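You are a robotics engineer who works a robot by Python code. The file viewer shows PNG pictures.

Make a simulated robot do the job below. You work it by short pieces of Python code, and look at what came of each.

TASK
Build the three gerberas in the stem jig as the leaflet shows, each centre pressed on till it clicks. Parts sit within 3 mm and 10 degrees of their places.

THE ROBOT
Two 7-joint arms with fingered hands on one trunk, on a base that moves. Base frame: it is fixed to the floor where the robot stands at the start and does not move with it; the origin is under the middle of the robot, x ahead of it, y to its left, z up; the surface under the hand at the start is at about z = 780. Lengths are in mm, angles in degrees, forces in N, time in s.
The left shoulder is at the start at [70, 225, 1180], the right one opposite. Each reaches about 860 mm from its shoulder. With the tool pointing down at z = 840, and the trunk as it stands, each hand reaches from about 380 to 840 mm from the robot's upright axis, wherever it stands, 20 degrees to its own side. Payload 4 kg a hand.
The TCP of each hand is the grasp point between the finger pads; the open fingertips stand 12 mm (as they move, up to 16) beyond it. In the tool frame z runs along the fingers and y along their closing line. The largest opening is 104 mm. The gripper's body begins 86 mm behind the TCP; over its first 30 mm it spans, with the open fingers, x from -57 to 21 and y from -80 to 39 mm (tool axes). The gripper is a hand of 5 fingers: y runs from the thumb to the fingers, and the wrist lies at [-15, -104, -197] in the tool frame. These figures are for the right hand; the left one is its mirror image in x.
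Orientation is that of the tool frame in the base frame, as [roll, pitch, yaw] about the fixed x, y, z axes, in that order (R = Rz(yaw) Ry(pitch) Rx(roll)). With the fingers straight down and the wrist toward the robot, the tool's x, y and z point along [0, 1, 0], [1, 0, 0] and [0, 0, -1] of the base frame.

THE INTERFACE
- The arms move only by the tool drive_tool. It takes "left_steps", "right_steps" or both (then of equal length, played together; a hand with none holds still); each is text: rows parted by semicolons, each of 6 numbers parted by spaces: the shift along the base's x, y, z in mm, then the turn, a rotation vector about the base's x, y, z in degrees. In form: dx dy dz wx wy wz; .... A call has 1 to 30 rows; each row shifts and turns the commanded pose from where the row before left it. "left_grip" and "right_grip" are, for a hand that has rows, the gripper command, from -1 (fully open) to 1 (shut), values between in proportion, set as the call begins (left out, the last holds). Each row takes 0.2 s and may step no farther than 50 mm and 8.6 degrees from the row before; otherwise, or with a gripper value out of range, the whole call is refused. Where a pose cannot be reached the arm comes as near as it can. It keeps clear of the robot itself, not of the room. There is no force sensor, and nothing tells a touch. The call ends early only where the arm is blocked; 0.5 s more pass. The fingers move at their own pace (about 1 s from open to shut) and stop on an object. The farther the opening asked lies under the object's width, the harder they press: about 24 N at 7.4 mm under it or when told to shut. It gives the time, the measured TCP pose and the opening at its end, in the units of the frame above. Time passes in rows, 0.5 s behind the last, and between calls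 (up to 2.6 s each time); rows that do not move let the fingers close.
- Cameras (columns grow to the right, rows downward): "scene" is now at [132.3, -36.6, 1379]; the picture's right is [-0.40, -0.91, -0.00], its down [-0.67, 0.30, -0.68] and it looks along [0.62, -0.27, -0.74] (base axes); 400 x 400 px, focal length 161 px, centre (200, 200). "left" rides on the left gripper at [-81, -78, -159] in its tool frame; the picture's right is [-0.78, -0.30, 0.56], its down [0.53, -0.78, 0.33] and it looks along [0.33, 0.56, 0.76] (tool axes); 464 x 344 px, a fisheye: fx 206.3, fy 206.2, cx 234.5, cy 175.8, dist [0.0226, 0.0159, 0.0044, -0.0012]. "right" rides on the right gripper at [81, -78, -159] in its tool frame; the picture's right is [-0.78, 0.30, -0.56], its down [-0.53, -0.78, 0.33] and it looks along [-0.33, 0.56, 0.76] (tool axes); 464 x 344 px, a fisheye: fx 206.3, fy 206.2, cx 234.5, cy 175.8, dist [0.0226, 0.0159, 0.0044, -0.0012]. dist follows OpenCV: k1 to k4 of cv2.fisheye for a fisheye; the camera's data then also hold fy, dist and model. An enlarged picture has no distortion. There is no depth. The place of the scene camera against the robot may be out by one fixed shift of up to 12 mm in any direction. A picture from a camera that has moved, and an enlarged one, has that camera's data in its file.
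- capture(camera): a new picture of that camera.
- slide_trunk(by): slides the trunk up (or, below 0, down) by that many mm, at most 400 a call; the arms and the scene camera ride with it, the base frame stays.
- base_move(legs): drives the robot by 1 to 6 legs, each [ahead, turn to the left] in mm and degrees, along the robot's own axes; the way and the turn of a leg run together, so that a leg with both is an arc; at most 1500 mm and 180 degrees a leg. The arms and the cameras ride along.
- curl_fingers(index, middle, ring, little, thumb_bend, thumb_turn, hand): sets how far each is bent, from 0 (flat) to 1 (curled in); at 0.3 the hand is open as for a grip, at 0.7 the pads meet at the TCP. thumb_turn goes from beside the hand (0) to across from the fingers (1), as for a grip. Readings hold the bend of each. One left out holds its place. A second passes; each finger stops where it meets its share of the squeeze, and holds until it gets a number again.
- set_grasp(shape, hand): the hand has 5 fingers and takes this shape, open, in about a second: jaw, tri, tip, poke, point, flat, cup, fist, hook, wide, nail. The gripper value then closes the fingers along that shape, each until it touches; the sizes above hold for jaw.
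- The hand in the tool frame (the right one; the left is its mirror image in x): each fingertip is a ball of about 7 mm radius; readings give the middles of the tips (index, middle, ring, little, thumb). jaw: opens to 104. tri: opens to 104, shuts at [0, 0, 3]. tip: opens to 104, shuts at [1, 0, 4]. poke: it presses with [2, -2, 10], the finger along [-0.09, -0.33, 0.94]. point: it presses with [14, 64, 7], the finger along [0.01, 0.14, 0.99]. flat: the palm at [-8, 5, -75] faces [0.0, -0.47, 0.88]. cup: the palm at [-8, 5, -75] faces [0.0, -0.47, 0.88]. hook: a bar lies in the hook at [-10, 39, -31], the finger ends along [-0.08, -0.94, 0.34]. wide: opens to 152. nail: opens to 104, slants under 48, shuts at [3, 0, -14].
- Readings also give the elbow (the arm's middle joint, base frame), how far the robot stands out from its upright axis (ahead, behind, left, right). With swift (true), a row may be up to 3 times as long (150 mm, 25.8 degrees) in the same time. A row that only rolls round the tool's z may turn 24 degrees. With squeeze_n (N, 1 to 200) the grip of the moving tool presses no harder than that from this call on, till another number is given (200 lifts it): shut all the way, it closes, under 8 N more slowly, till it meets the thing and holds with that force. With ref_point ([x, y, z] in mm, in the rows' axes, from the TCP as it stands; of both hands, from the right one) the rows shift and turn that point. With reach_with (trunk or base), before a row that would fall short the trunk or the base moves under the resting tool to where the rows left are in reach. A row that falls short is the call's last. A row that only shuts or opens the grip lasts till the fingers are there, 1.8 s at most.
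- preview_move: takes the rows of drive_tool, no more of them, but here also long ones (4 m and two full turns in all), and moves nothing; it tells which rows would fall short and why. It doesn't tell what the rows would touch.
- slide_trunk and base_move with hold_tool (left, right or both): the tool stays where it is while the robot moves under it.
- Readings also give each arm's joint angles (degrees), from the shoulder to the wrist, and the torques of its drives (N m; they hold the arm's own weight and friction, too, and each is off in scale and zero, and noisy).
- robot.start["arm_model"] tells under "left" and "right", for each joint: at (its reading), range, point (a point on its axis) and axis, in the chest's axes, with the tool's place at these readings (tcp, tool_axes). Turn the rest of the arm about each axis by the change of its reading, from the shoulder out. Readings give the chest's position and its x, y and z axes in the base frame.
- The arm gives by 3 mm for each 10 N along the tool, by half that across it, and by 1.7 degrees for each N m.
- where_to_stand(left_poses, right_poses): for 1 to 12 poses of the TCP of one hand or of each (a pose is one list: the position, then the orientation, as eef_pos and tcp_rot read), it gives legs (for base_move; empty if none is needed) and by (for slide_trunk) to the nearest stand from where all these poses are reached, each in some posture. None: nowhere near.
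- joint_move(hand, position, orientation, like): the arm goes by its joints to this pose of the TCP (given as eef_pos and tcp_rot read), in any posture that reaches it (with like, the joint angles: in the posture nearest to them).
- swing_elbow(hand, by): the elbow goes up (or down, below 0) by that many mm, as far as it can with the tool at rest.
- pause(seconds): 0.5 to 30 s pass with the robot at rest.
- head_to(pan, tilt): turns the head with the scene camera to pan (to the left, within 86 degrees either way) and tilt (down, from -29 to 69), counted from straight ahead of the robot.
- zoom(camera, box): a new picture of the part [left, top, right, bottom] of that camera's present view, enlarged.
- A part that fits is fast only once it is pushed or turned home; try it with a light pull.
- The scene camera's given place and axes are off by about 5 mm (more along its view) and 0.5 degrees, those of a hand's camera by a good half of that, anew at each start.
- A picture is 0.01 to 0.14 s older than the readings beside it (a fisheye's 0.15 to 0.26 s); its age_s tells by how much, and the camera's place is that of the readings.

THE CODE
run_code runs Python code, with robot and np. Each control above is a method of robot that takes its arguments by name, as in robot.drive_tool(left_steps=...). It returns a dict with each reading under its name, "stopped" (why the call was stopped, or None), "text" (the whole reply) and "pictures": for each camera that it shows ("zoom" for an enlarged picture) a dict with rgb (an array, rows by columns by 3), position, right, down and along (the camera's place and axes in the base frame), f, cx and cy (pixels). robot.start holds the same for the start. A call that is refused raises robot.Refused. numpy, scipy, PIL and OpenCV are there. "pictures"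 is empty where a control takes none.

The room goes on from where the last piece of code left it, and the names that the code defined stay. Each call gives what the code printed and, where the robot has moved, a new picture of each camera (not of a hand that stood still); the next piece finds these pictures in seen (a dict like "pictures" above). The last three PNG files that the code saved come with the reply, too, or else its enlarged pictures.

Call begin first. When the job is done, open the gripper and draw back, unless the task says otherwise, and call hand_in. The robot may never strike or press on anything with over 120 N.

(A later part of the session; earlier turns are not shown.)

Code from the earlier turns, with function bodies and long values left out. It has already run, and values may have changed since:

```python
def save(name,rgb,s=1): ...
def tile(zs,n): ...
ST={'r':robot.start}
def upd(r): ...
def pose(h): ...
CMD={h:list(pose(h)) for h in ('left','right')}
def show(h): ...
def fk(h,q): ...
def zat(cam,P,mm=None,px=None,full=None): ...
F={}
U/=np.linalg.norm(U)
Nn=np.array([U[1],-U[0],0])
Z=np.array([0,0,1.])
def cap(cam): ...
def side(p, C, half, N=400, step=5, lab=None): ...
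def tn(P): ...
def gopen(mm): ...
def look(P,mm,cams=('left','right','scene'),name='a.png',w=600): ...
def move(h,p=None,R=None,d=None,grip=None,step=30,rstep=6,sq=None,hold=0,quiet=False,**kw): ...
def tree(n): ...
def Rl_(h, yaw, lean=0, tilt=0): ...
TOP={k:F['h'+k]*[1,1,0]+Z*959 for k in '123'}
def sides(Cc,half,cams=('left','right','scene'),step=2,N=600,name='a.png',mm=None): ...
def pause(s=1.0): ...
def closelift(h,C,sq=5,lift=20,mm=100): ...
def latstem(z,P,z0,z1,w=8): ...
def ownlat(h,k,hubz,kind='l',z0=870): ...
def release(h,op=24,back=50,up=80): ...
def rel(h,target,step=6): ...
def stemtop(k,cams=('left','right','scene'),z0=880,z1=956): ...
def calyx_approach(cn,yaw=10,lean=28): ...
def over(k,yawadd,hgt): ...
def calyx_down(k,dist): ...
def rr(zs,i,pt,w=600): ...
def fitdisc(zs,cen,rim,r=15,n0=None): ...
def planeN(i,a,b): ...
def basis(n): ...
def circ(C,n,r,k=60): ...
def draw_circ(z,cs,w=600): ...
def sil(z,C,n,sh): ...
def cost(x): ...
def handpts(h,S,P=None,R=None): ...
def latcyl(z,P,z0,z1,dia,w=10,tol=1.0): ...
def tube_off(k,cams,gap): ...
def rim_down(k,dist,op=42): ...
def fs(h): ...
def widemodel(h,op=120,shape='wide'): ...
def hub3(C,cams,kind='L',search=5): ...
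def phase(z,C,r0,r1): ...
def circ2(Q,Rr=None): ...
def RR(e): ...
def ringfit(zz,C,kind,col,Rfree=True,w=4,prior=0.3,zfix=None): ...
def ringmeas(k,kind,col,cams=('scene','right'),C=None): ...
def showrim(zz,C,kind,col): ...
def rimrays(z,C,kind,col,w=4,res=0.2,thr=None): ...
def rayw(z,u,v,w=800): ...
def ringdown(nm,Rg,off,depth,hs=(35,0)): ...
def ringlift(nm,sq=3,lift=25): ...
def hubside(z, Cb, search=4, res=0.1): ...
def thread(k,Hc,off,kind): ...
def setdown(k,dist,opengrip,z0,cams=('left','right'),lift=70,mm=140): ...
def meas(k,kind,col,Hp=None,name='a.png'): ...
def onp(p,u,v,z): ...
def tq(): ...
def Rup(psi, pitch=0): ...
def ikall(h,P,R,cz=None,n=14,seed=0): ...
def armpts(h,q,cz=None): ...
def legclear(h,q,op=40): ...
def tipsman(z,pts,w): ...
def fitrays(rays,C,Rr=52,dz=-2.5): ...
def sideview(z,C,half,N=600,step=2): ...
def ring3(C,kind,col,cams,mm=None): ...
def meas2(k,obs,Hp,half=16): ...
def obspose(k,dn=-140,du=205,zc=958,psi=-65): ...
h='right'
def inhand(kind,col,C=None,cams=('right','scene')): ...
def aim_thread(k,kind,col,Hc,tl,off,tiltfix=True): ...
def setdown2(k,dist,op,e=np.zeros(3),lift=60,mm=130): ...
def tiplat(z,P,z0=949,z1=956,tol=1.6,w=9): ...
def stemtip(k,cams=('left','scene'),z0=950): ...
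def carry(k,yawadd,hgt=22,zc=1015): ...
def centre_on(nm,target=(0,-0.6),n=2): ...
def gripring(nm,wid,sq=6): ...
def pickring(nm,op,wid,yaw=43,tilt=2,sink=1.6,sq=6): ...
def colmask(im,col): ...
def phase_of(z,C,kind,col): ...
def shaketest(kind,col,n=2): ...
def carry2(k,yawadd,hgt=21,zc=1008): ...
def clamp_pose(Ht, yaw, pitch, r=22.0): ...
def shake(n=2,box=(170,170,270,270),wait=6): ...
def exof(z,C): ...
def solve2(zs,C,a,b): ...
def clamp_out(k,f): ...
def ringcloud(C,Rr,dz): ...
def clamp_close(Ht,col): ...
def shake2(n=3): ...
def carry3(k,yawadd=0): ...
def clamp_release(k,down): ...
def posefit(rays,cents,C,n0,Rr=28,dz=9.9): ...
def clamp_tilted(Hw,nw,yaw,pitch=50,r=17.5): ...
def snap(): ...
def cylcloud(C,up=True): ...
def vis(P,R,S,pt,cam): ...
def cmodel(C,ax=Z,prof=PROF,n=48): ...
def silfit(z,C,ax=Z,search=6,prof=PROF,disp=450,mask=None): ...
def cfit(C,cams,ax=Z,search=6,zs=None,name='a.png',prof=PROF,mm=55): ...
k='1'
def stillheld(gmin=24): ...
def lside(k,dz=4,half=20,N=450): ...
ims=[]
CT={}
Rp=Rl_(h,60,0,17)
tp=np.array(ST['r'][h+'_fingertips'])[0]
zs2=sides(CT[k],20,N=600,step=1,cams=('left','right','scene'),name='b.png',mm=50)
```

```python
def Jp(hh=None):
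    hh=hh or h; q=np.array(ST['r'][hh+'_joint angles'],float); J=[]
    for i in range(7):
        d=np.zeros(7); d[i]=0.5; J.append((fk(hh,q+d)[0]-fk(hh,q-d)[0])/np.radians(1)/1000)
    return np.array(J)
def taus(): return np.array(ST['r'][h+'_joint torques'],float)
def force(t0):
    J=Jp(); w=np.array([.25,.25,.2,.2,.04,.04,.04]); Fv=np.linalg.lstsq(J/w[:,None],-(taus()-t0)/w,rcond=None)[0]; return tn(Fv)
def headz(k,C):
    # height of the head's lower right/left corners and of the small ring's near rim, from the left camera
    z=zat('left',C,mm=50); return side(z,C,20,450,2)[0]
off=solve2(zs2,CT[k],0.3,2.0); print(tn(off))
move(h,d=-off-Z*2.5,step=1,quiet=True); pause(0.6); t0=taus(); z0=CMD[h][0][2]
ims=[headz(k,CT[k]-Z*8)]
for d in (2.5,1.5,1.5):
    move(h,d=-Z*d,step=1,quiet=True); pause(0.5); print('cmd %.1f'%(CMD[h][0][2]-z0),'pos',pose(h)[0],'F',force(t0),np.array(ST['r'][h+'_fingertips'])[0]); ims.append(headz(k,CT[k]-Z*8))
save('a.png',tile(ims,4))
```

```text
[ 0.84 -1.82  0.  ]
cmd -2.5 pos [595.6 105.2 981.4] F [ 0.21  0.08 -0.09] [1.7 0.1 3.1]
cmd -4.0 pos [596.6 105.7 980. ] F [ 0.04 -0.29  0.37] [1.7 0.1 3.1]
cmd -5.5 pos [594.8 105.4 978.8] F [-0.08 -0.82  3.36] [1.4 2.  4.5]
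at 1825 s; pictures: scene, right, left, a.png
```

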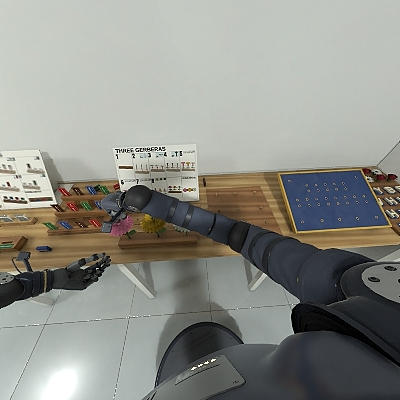

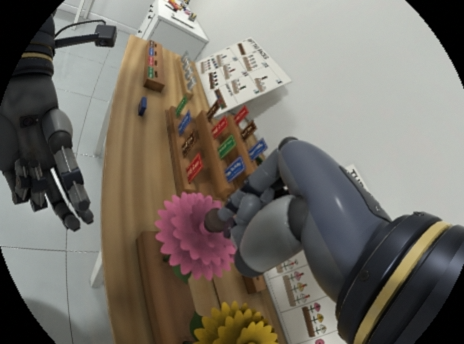

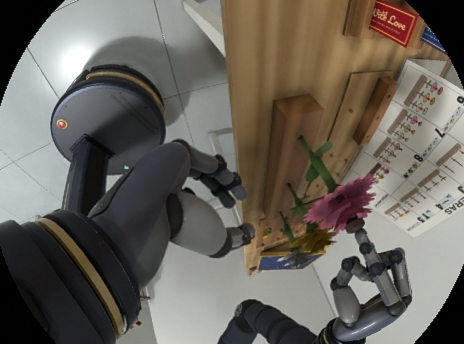

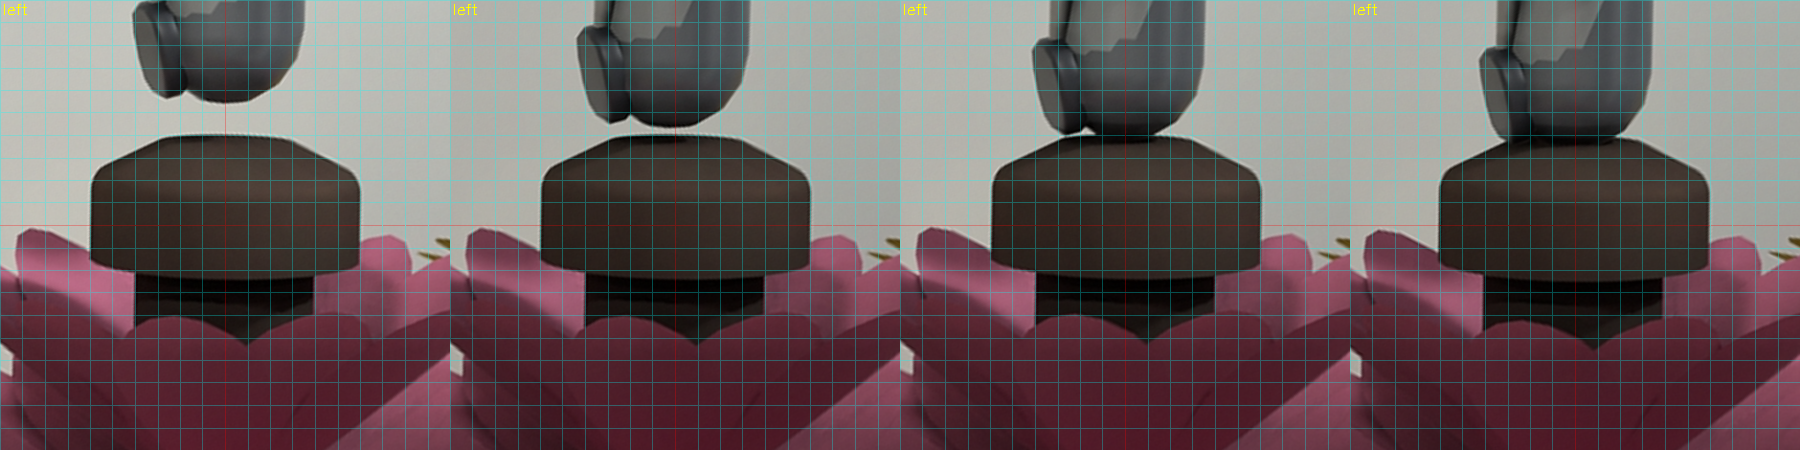

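```python
ims=[]
for i in range(8):
    move(h,d=-Z*1.3,step=1,quiet=True); pause(0.5); Fv=force(t0); print('cmd %.1f'%(CMD[h][0][2]-z0),'pos',pose(h)[0],'F',Fv,np.array(ST['r'][h+'_fingertips'])[0]); ims.append(headz(k,CT[k]-Z*8))
    if Fv[2]>20 or np.hypot(*Fv[:2])>4: break
save('a.png',tile(ims,4))
```

```text
cmd -6.8 pos [596.9 106.4 977.6] F [-0.67 -1.24  5.76] [ 2.2 -1.2  2.3]
cmd -8.1 pos [596.5 106.5 978.9] F [-0.88 -0.92  7.87] [2.1 2.1 3. ]
cmd -9.4 pos [596.4 106.  978.9] F [-0.74 -0.61  9.09] [ 1.9 -0.5  2.6]
cmd -10.7 pos [595.8 106.4 978.2] F [-0.38 -0.58 10.05] [ 4.2 -9.6 -1.3]
cmd -12.0 pos [594.8 107.2 977.9] F [-1.6  -2.34 13.34] [ 3.  -6.4  0.7]
cmd -13.3 pos [595.1 106.8 977.4] F [-1.03 -1.74 14.45] [ 3.7 -9.1 -1.3]
cmd -14.6 pos [594.6 107.  977.4] F [-1.46 -2.24 16.3 ] [ 4.  -7.7 -0.8]
cmd -15.9 pos [594.4 107.2 977.6] F [-2.47 -3.67 19.7 ] [ 4.7 -7.9  0.1]
at 1836 s; pictures: scene, left, a.png
```

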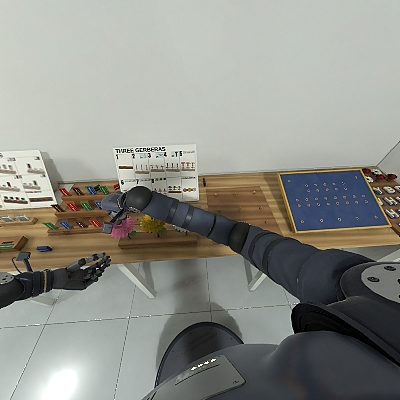

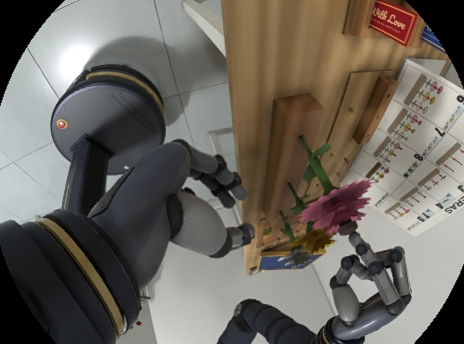

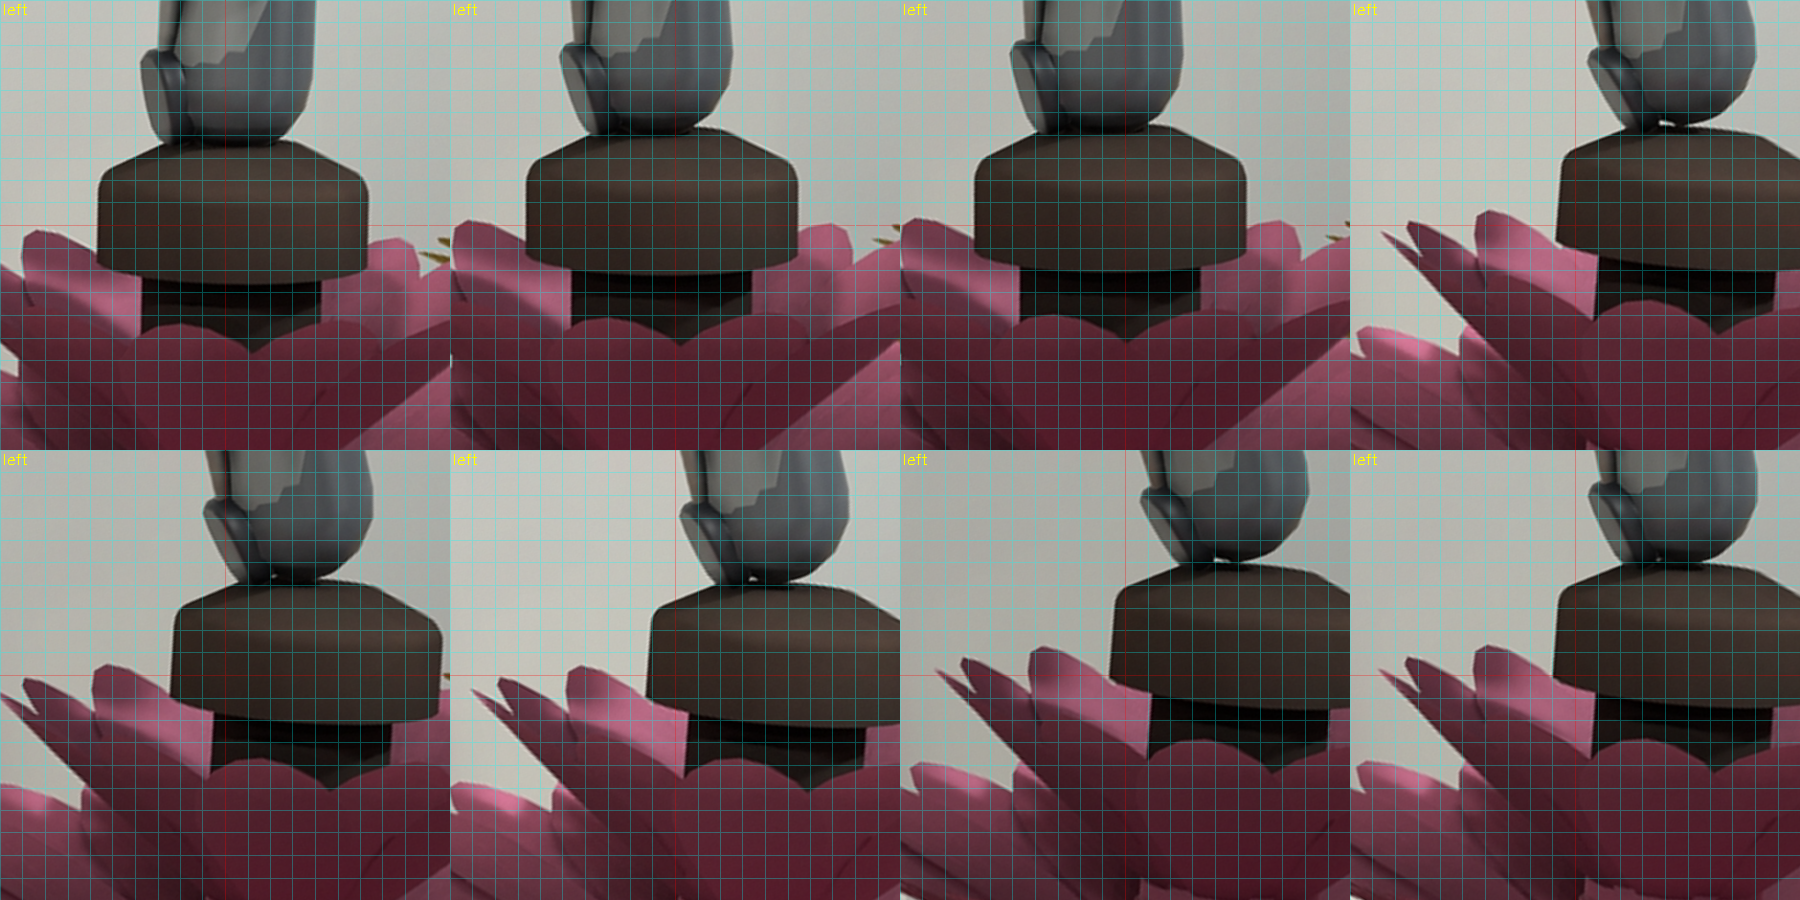

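```python
move(h,d=Z*13,step=2.5,quiet=True); pause(0.4); print(force(t0),np.array(ST['r'][h+'_fingertips'])[0]); im0=headz(k,CT[k]-Z*8)
move(h,d=Z*30,step=6,quiet=True); pause(0.8); im1=headz(k,CT[k]-Z*8)
save('a.png',tile([im0,im1],2))
zs=look(F['h1']*[1,1,0]+Z*890,230,name='b.png')
```

```text
[ 0.15 -0.09  0.01] [3.3 0.2 2.8]
at 1841 s; pictures: scene, right, left, a.png, b.png
```

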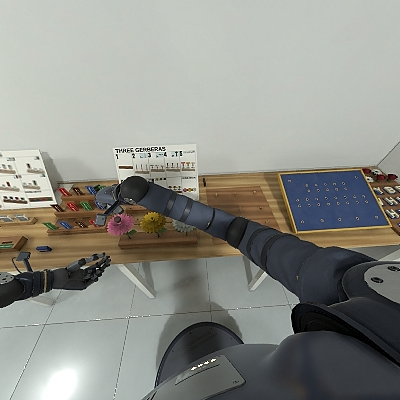

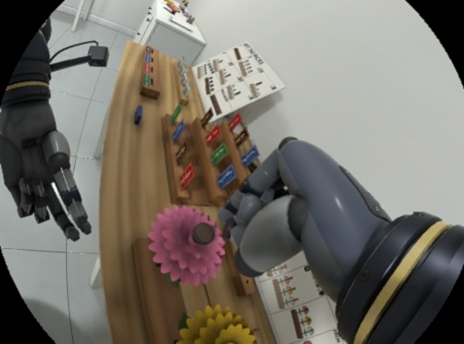

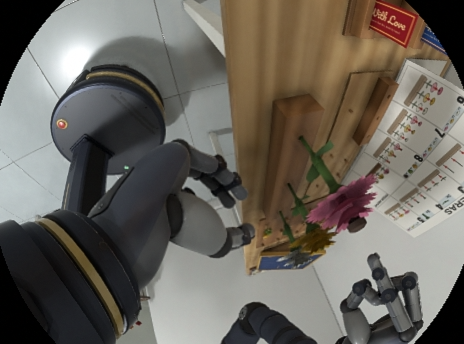

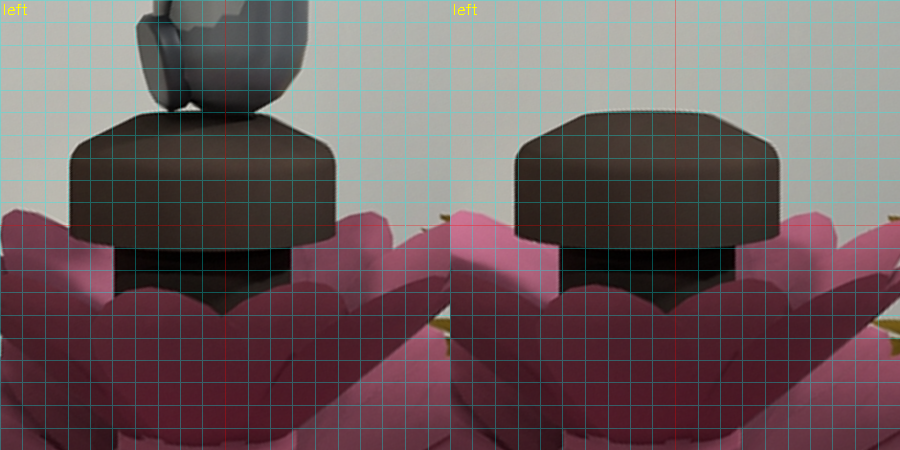

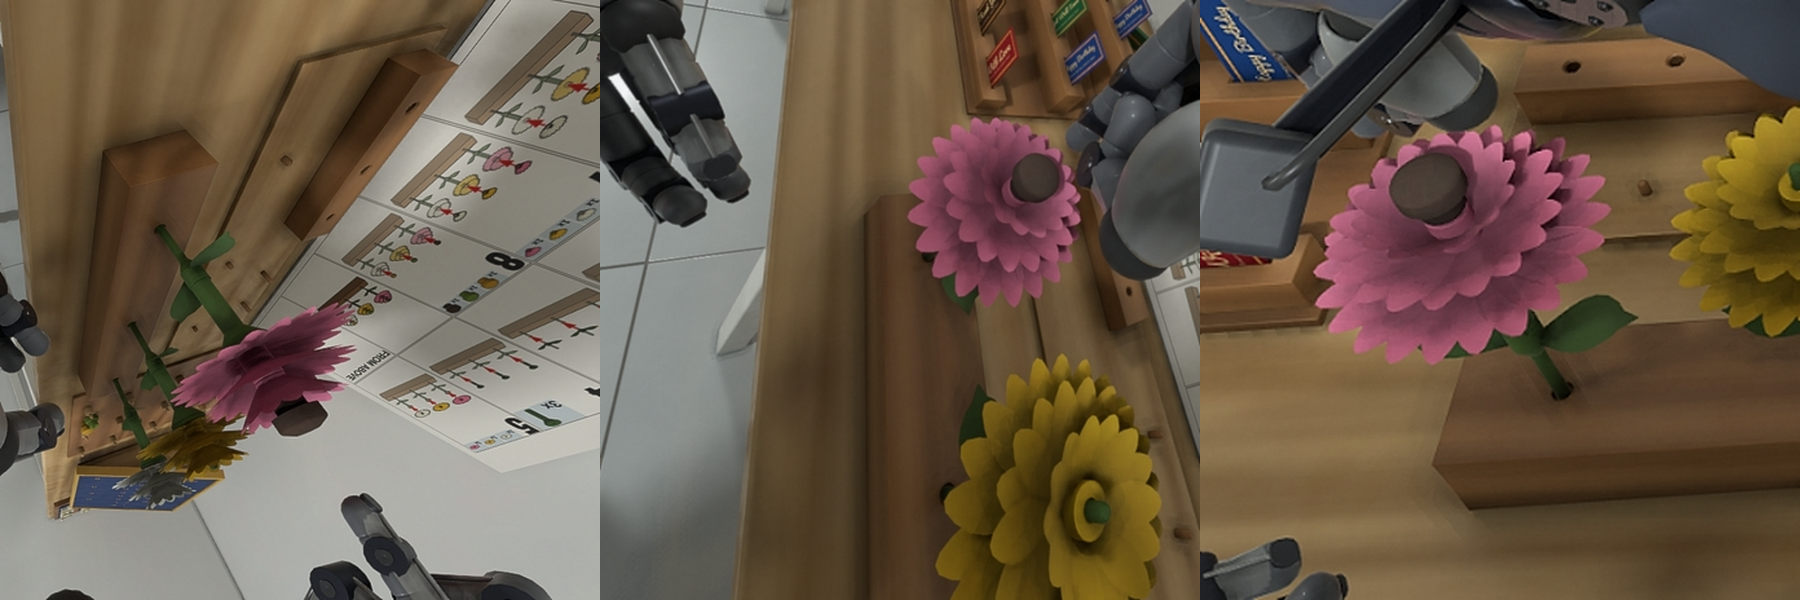

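```python
show('left'); print(ST['r']['chest position'])
C1=F['h1']*[1,1,0]
ims=[]
for zc in (945,905,865,830):
    z=zat('left',C1+Z*zc,mm=75); ims.append(side(z,C1+Z*zc,30,600,2)[0])
save('a.png',tile(ims,2))
print(tn(F['h1']))
```

```text
left t 1840.7 pos [491.2 175.6 911.2] err [ 0.5  -0.07 -0.8 ] rerr [ 0.02 -0.1   0.04] open 21.4 q [  82.   60. -124.   96.  -16.   30. -108.]
[-0.7, -0.7, 1256.1]
[524.66 306.62 819.8 ]
at 1841 s; pictures: a.png
```

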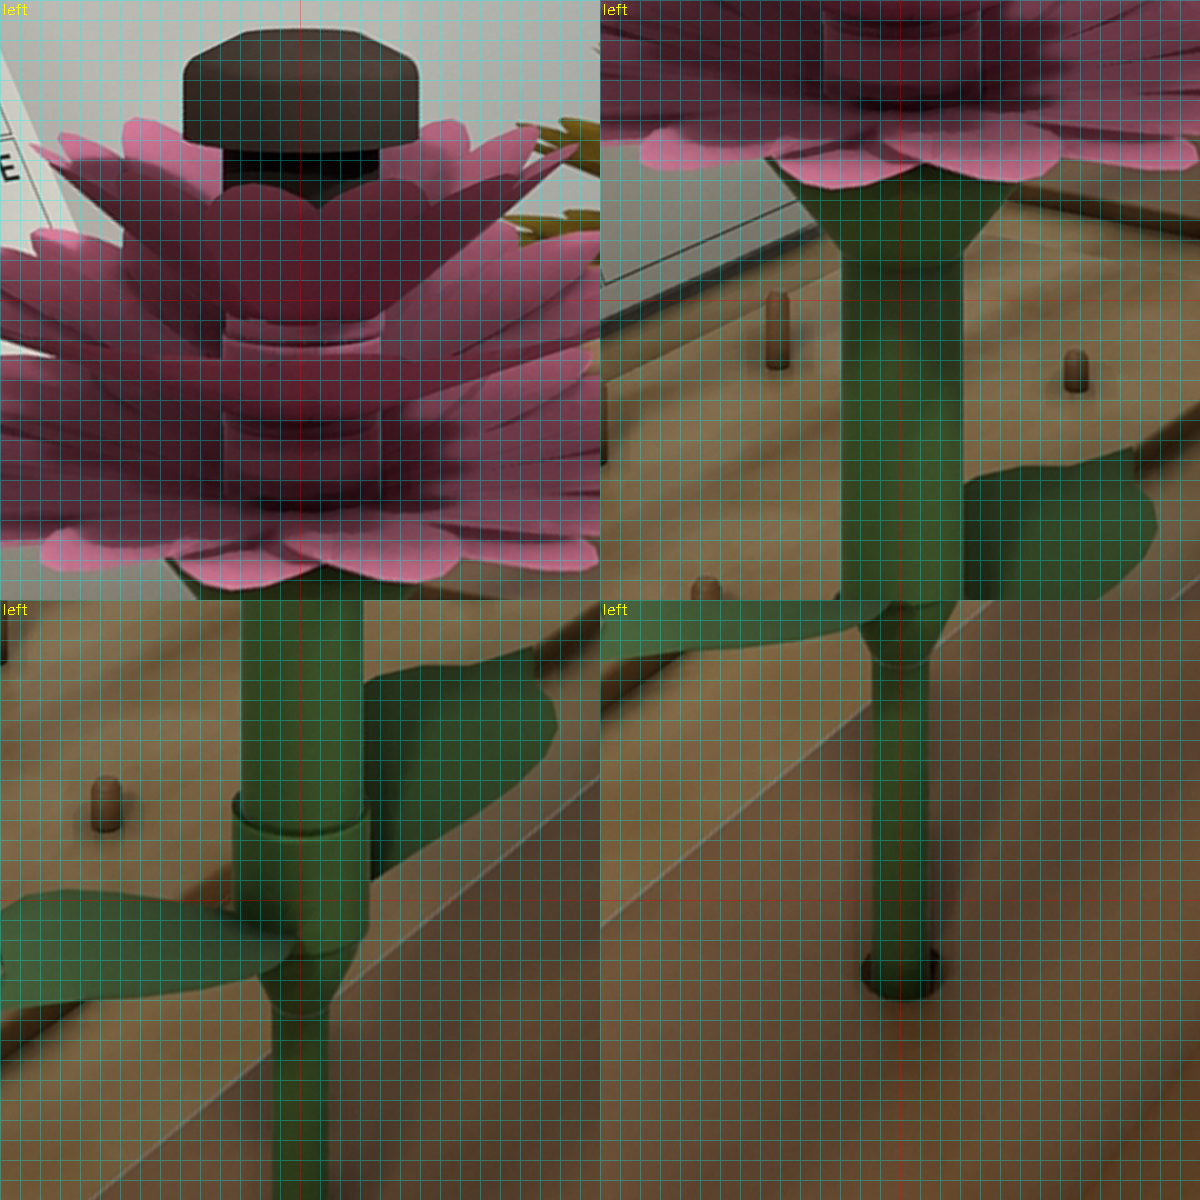

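```python
r=upd(robot.set_grasp(shape='tri',hand=h)); move(h,grip=gopen(29),hold=4,quiet=True); pause(0.3); fs(h)
Rg=Rl_(h,60)
move(h,F['h1']*[1,1,0]+Z*1005,Rg,step=6,rstep=3); pause(0.6)
Cb=cfit(F['h1']*[1,1,0]+Z*950,('left','right','scene'),search=5); print(tn(Cb-F['h1']))
```

```text
tri [0.59, 0.59, 0.95, 0.96, 0.6, 1.0] [  9.   20.6   4.2  -9.4  22.1   3.8 -25.2  -7.4 -55.  -36.4  -8.2 -62.2   0.1 -21.8   3.5] 28.3
right t 1846.5 pos [ 595.6  105.8 1002.9] err [-2.55 -1.46 -2.1 ] rerr [-0.05  0.22 -0.16] open 28.3 q [ 57.  -1. -50.  78.  35. -79.  15.]
left score 0.46 on plane  miss [ 0.07 -0.2   1.75]
right score 0.33 on plane [ 0.4  -0.72] miss [ 0.35 -0.74  0.09]
scene score 0.36 on plane [ 0.41 -1.16] miss [ 0.57 -1.05 -0.19]
fit [ 0.09 -1.11  1.12] [0.73 0.36 0.67]
[  0.09  -1.11 131.32]
at 1847 s; pictures: scene, right, a.png
```

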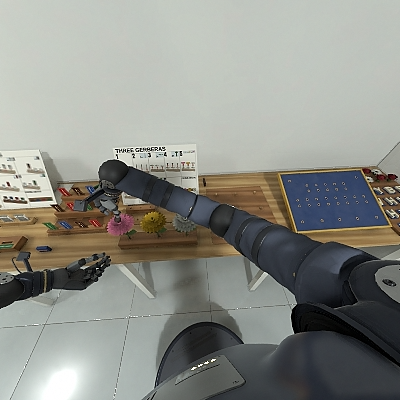

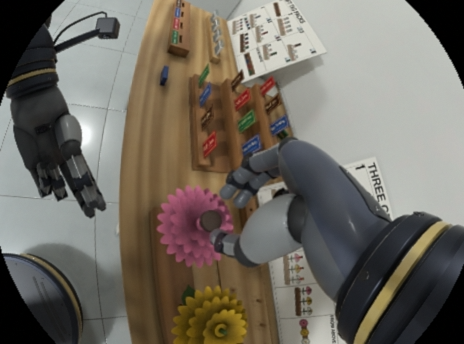

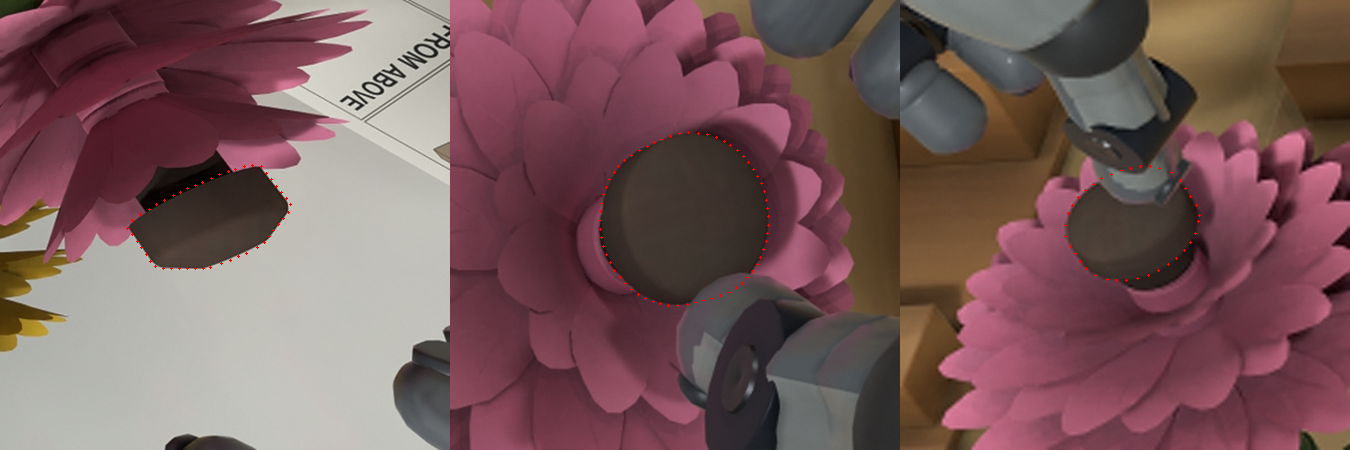

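```python
def tall(k,N=600):
    C1=F['h'+k]*[1,1,0]; z=zat('left',C1+Z*900,mm=190); return side(z,C1+Z*900,85,N,5)[0]
Pg=Cb*[1,1,0]+Z*969.5-Rg@[0.3,0.2,0]
rel(h,Pg+Z*14,step=5); rel(h,Pg+Z*6,step=2); rel(h,Pg,step=1.5); t0=taus()
ims=[lside(k,N=450)]
move(h,grip=1,sq=3,hold=6,quiet=True); pause(0.5); fs(h); print(force(t0)); ims.append(lside(k,N=450)); T0=tall(k,900)
move(h,d=Z*4.5,step=1,quiet=True); pause(0.6); fs(h); print(force(t0),pose(h)[0]); ims.append(lside(k,N=450)); T1=tall(k,900)
save('a.png',tile(ims,3)); save('b.png',tile([T0,T1],2))
```

```text
right miss [0.08 0.1  0.2 ]
right miss [0.73 0.66 2.1 ]
right miss [-1.9   0.87 -0.6 ]
tri [0.64, 0.66, 0.98, 0.99, 0.62, 1.0] [  9.1  15.1   3.8  -8.3  12.1   2.6 -25.4  -6.6 -59.  -36.9  -6.5 -65.8   0.4 -18.8   3.3] 16.9
[ 0.02 -0.36 -2.85]
tri [0.64, 0.66, 0.98, 0.99, 0.62, 1.0] [  9.1  15.1   3.8  -8.3  12.1   2.6 -25.4  -6.6 -59.  -36.9  -6.5 -65.8   0.4 -18.8   3.3] 16.9
[-0.49 -1.28 -1.79] [595.9 105.8 971.8]
at 1858 s; pictures: scene, right, left, a.png, b.png
```

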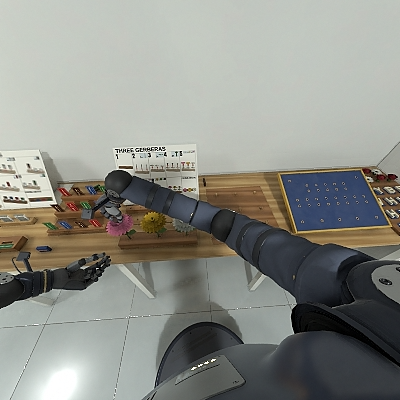

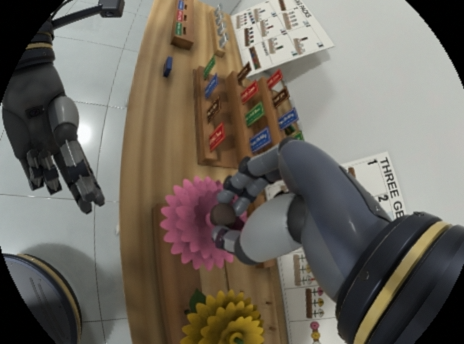

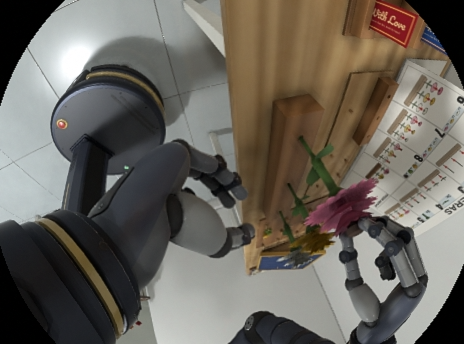

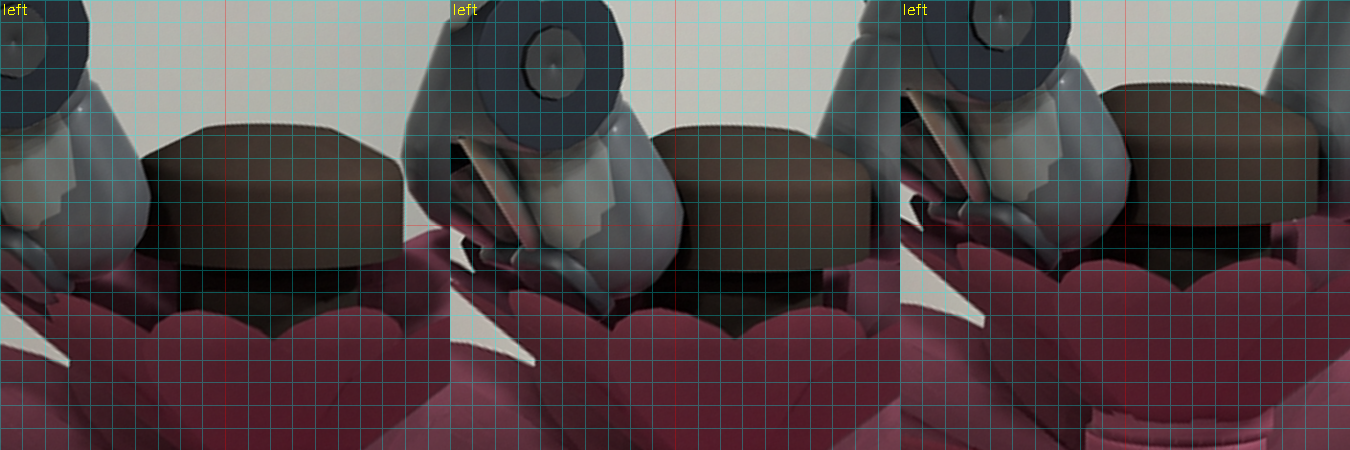

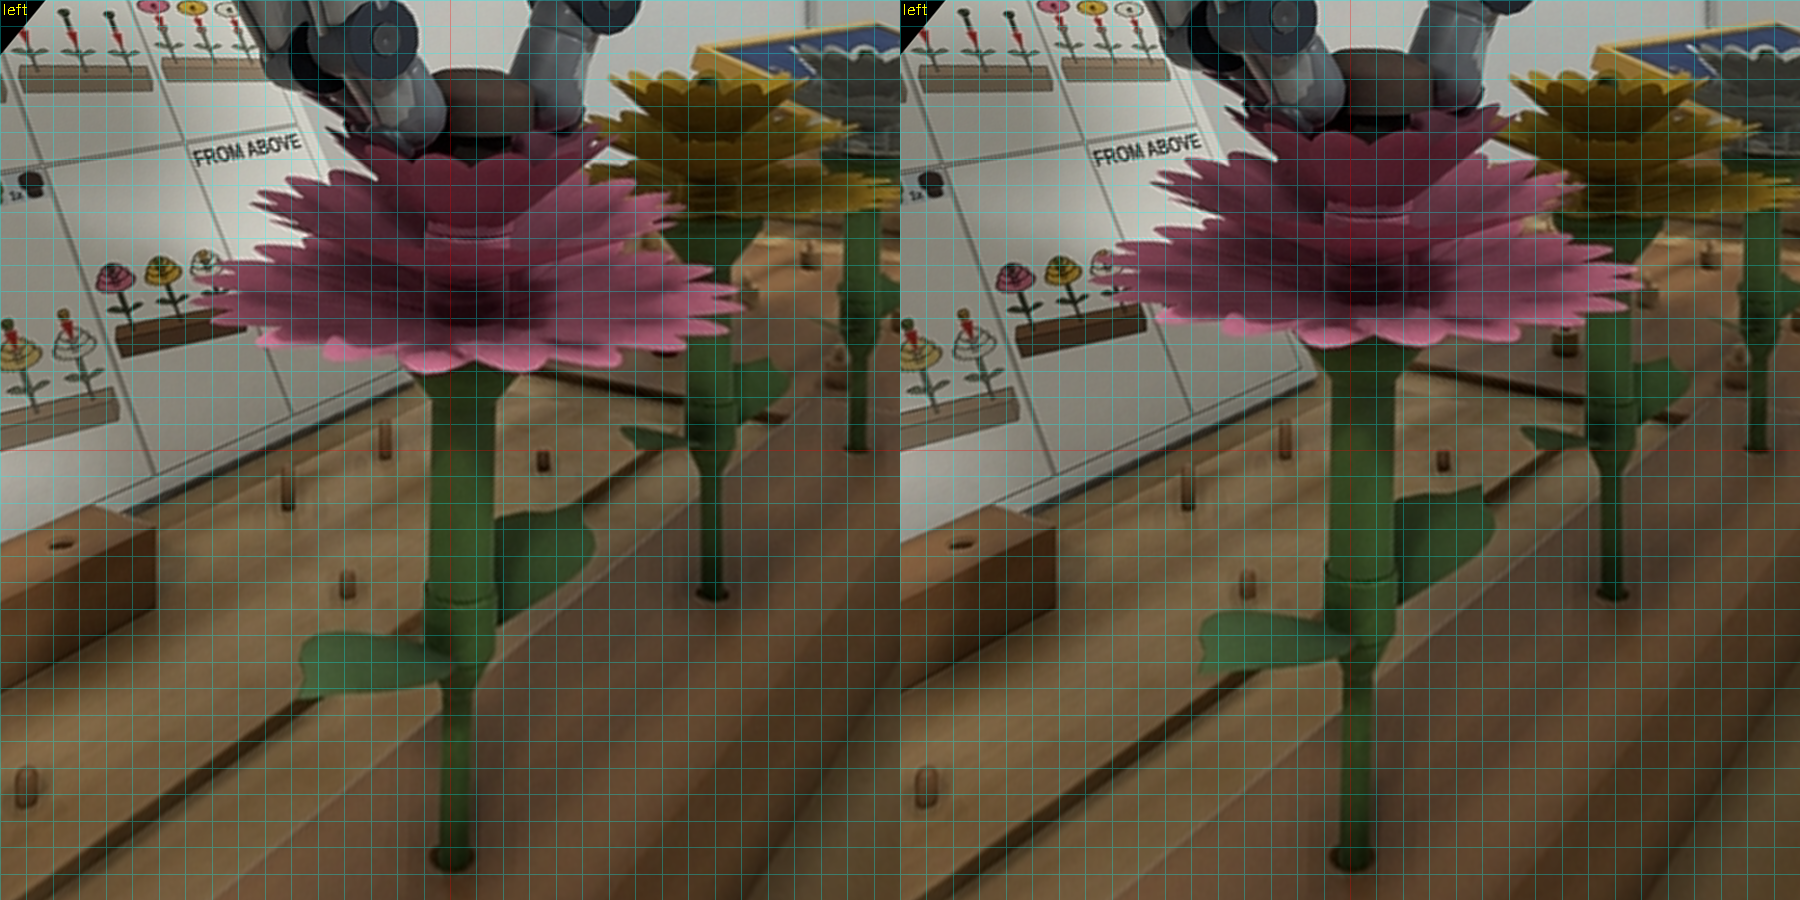

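```python
exl=exof(cap('left'),F['h1'])
move(h,d=-exl*3.2,step=0.8,quiet=True); pause(1.0)
for s in (1,-1):
    move(h,d=s*np.cross(Z,exl)*1.2,step=0.6,quiet=True); move(h,d=-s*np.cross(Z,exl)*1.2,step=0.6,quiet=True)
pause(1.5); T1=tall(k,900); fs(h)
t0=taus()
move(h,d=-Z*4.0,step=1,quiet=True); pause(0.6); print(force(t0),pose(h)[0]); T2=tall(k,900)
save('b.png',tile([T1,T2],2))
zs2=sides(F['h1']*[1,1,0]+Z*955,30,N=600,step=2,cams=('left','scene'),name='a.png')
```

```text
tri [0.64, 0.66, 0.98, 0.99, 0.61, 1.0] [  9.4  14.    4.4  -8.1  11.9   4.1 -25.4  -6.6 -59.  -36.9  -6.5 -65.8   1.  -19.    3.1] 17.5
[-0.04 -0.24 -0.25] [599.8 107.1 968.9]
left ex [-0.83 -0.56] elev 9 dist 253
scene ex [ 0.62 -0.79] elev 46 dist 691
at 1866 s; pictures: scene, right, left, b.png, a.png
```

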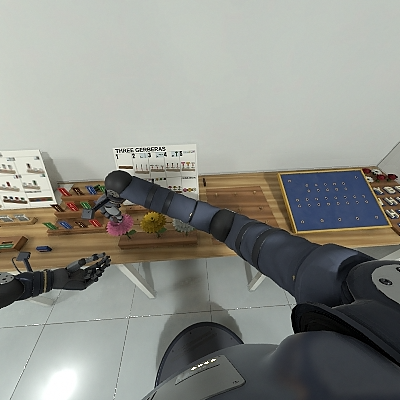

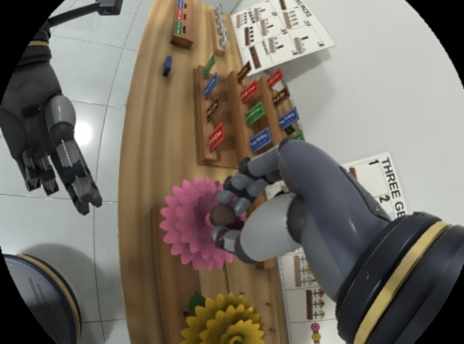

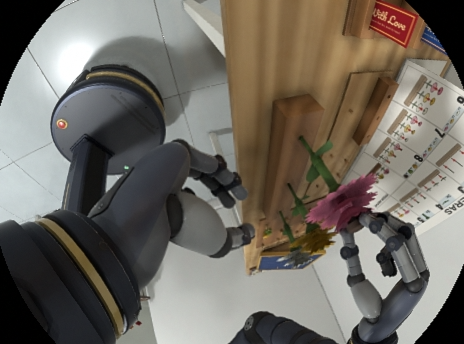

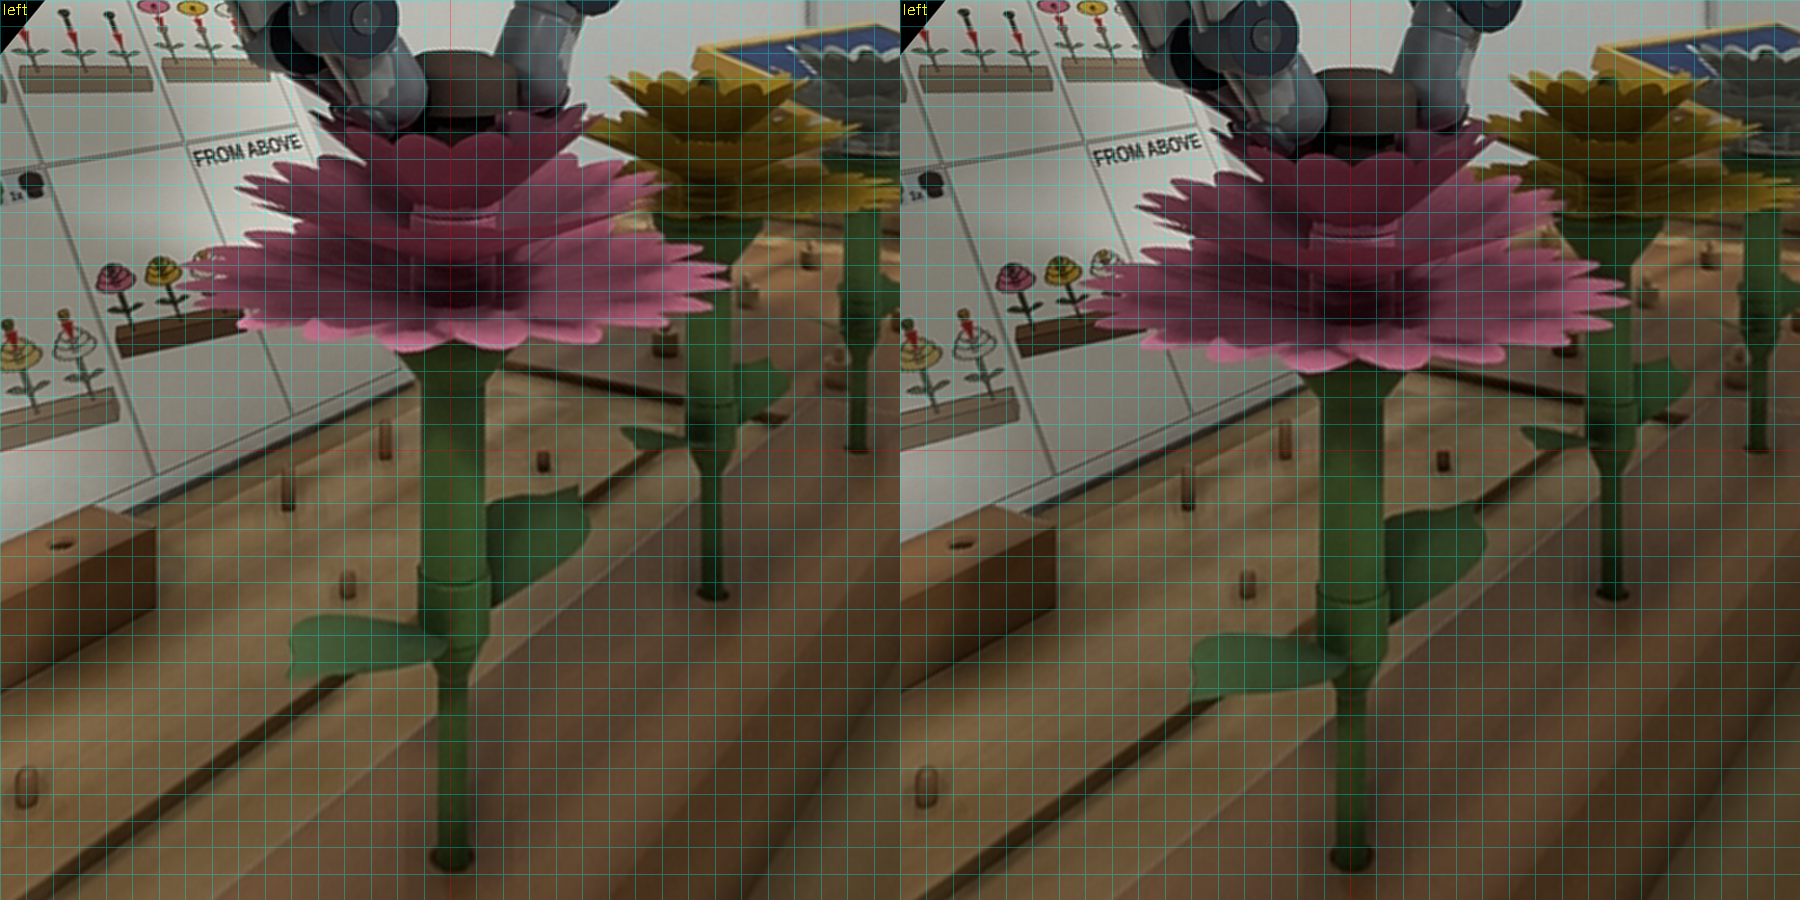

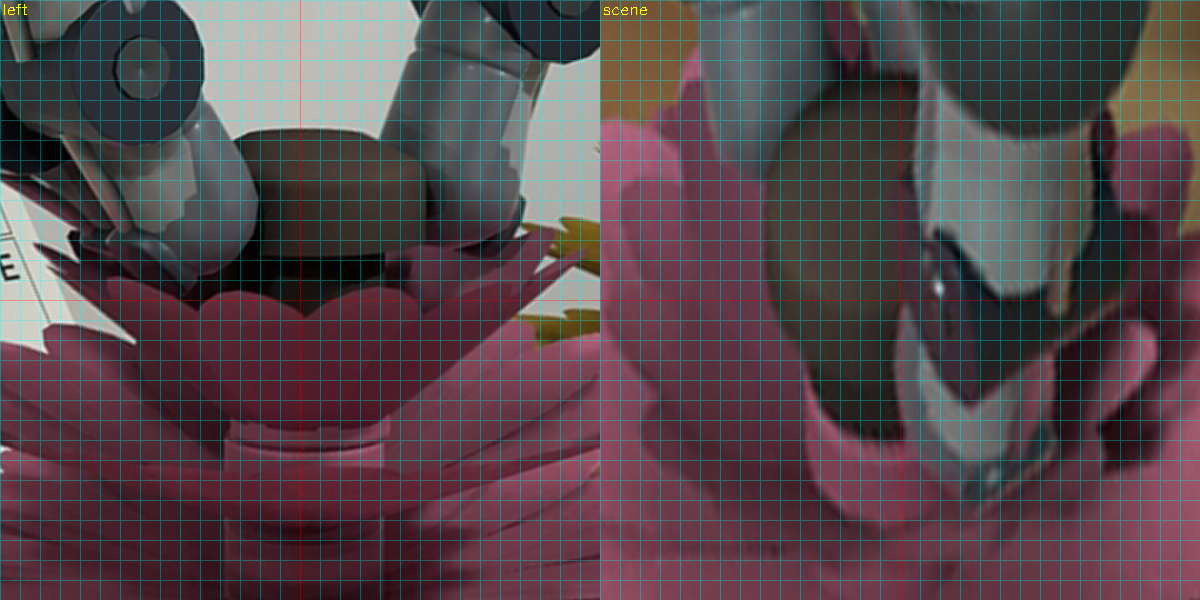

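```python
def let_go(k):
    move(h,grip=gopen(25),hold=2,quiet=True); move(h,d=Z*3,step=1,quiet=True); move(h,d=Z*3,grip=gopen(30),step=1.5,quiet=True); move(h,d=Z*40,step=8,quiet=True); pause(0.8)
    Cb=cfit(F['h'+k]*[1,1,0]+Z*950,('left','right','scene'),search=6); print('from hole',tn(Cb-F['h'+k])[:2]); return Cb
Cb=let_go('1')
zs=look(F['h1']*[1,1,0]+Z*930,150,name='b.png')
```

```text
left score 0.48 on plane  miss [-0.29 -0.44  1.8 ]
right score 0.41 on plane [-1.13 -0.75] miss [-0.88 -0.69 -0.51]
scene score 0.40 on plane [-0.88 -0.08] miss [-0.59  0.15 -0.37]
fit [-1.25 -0.55  1.28] [1.03 0.56 0.5 ]
from hole [-1.25 -0.55]
at 1872 s; pictures: scene, right, left, a.png, b.png
```

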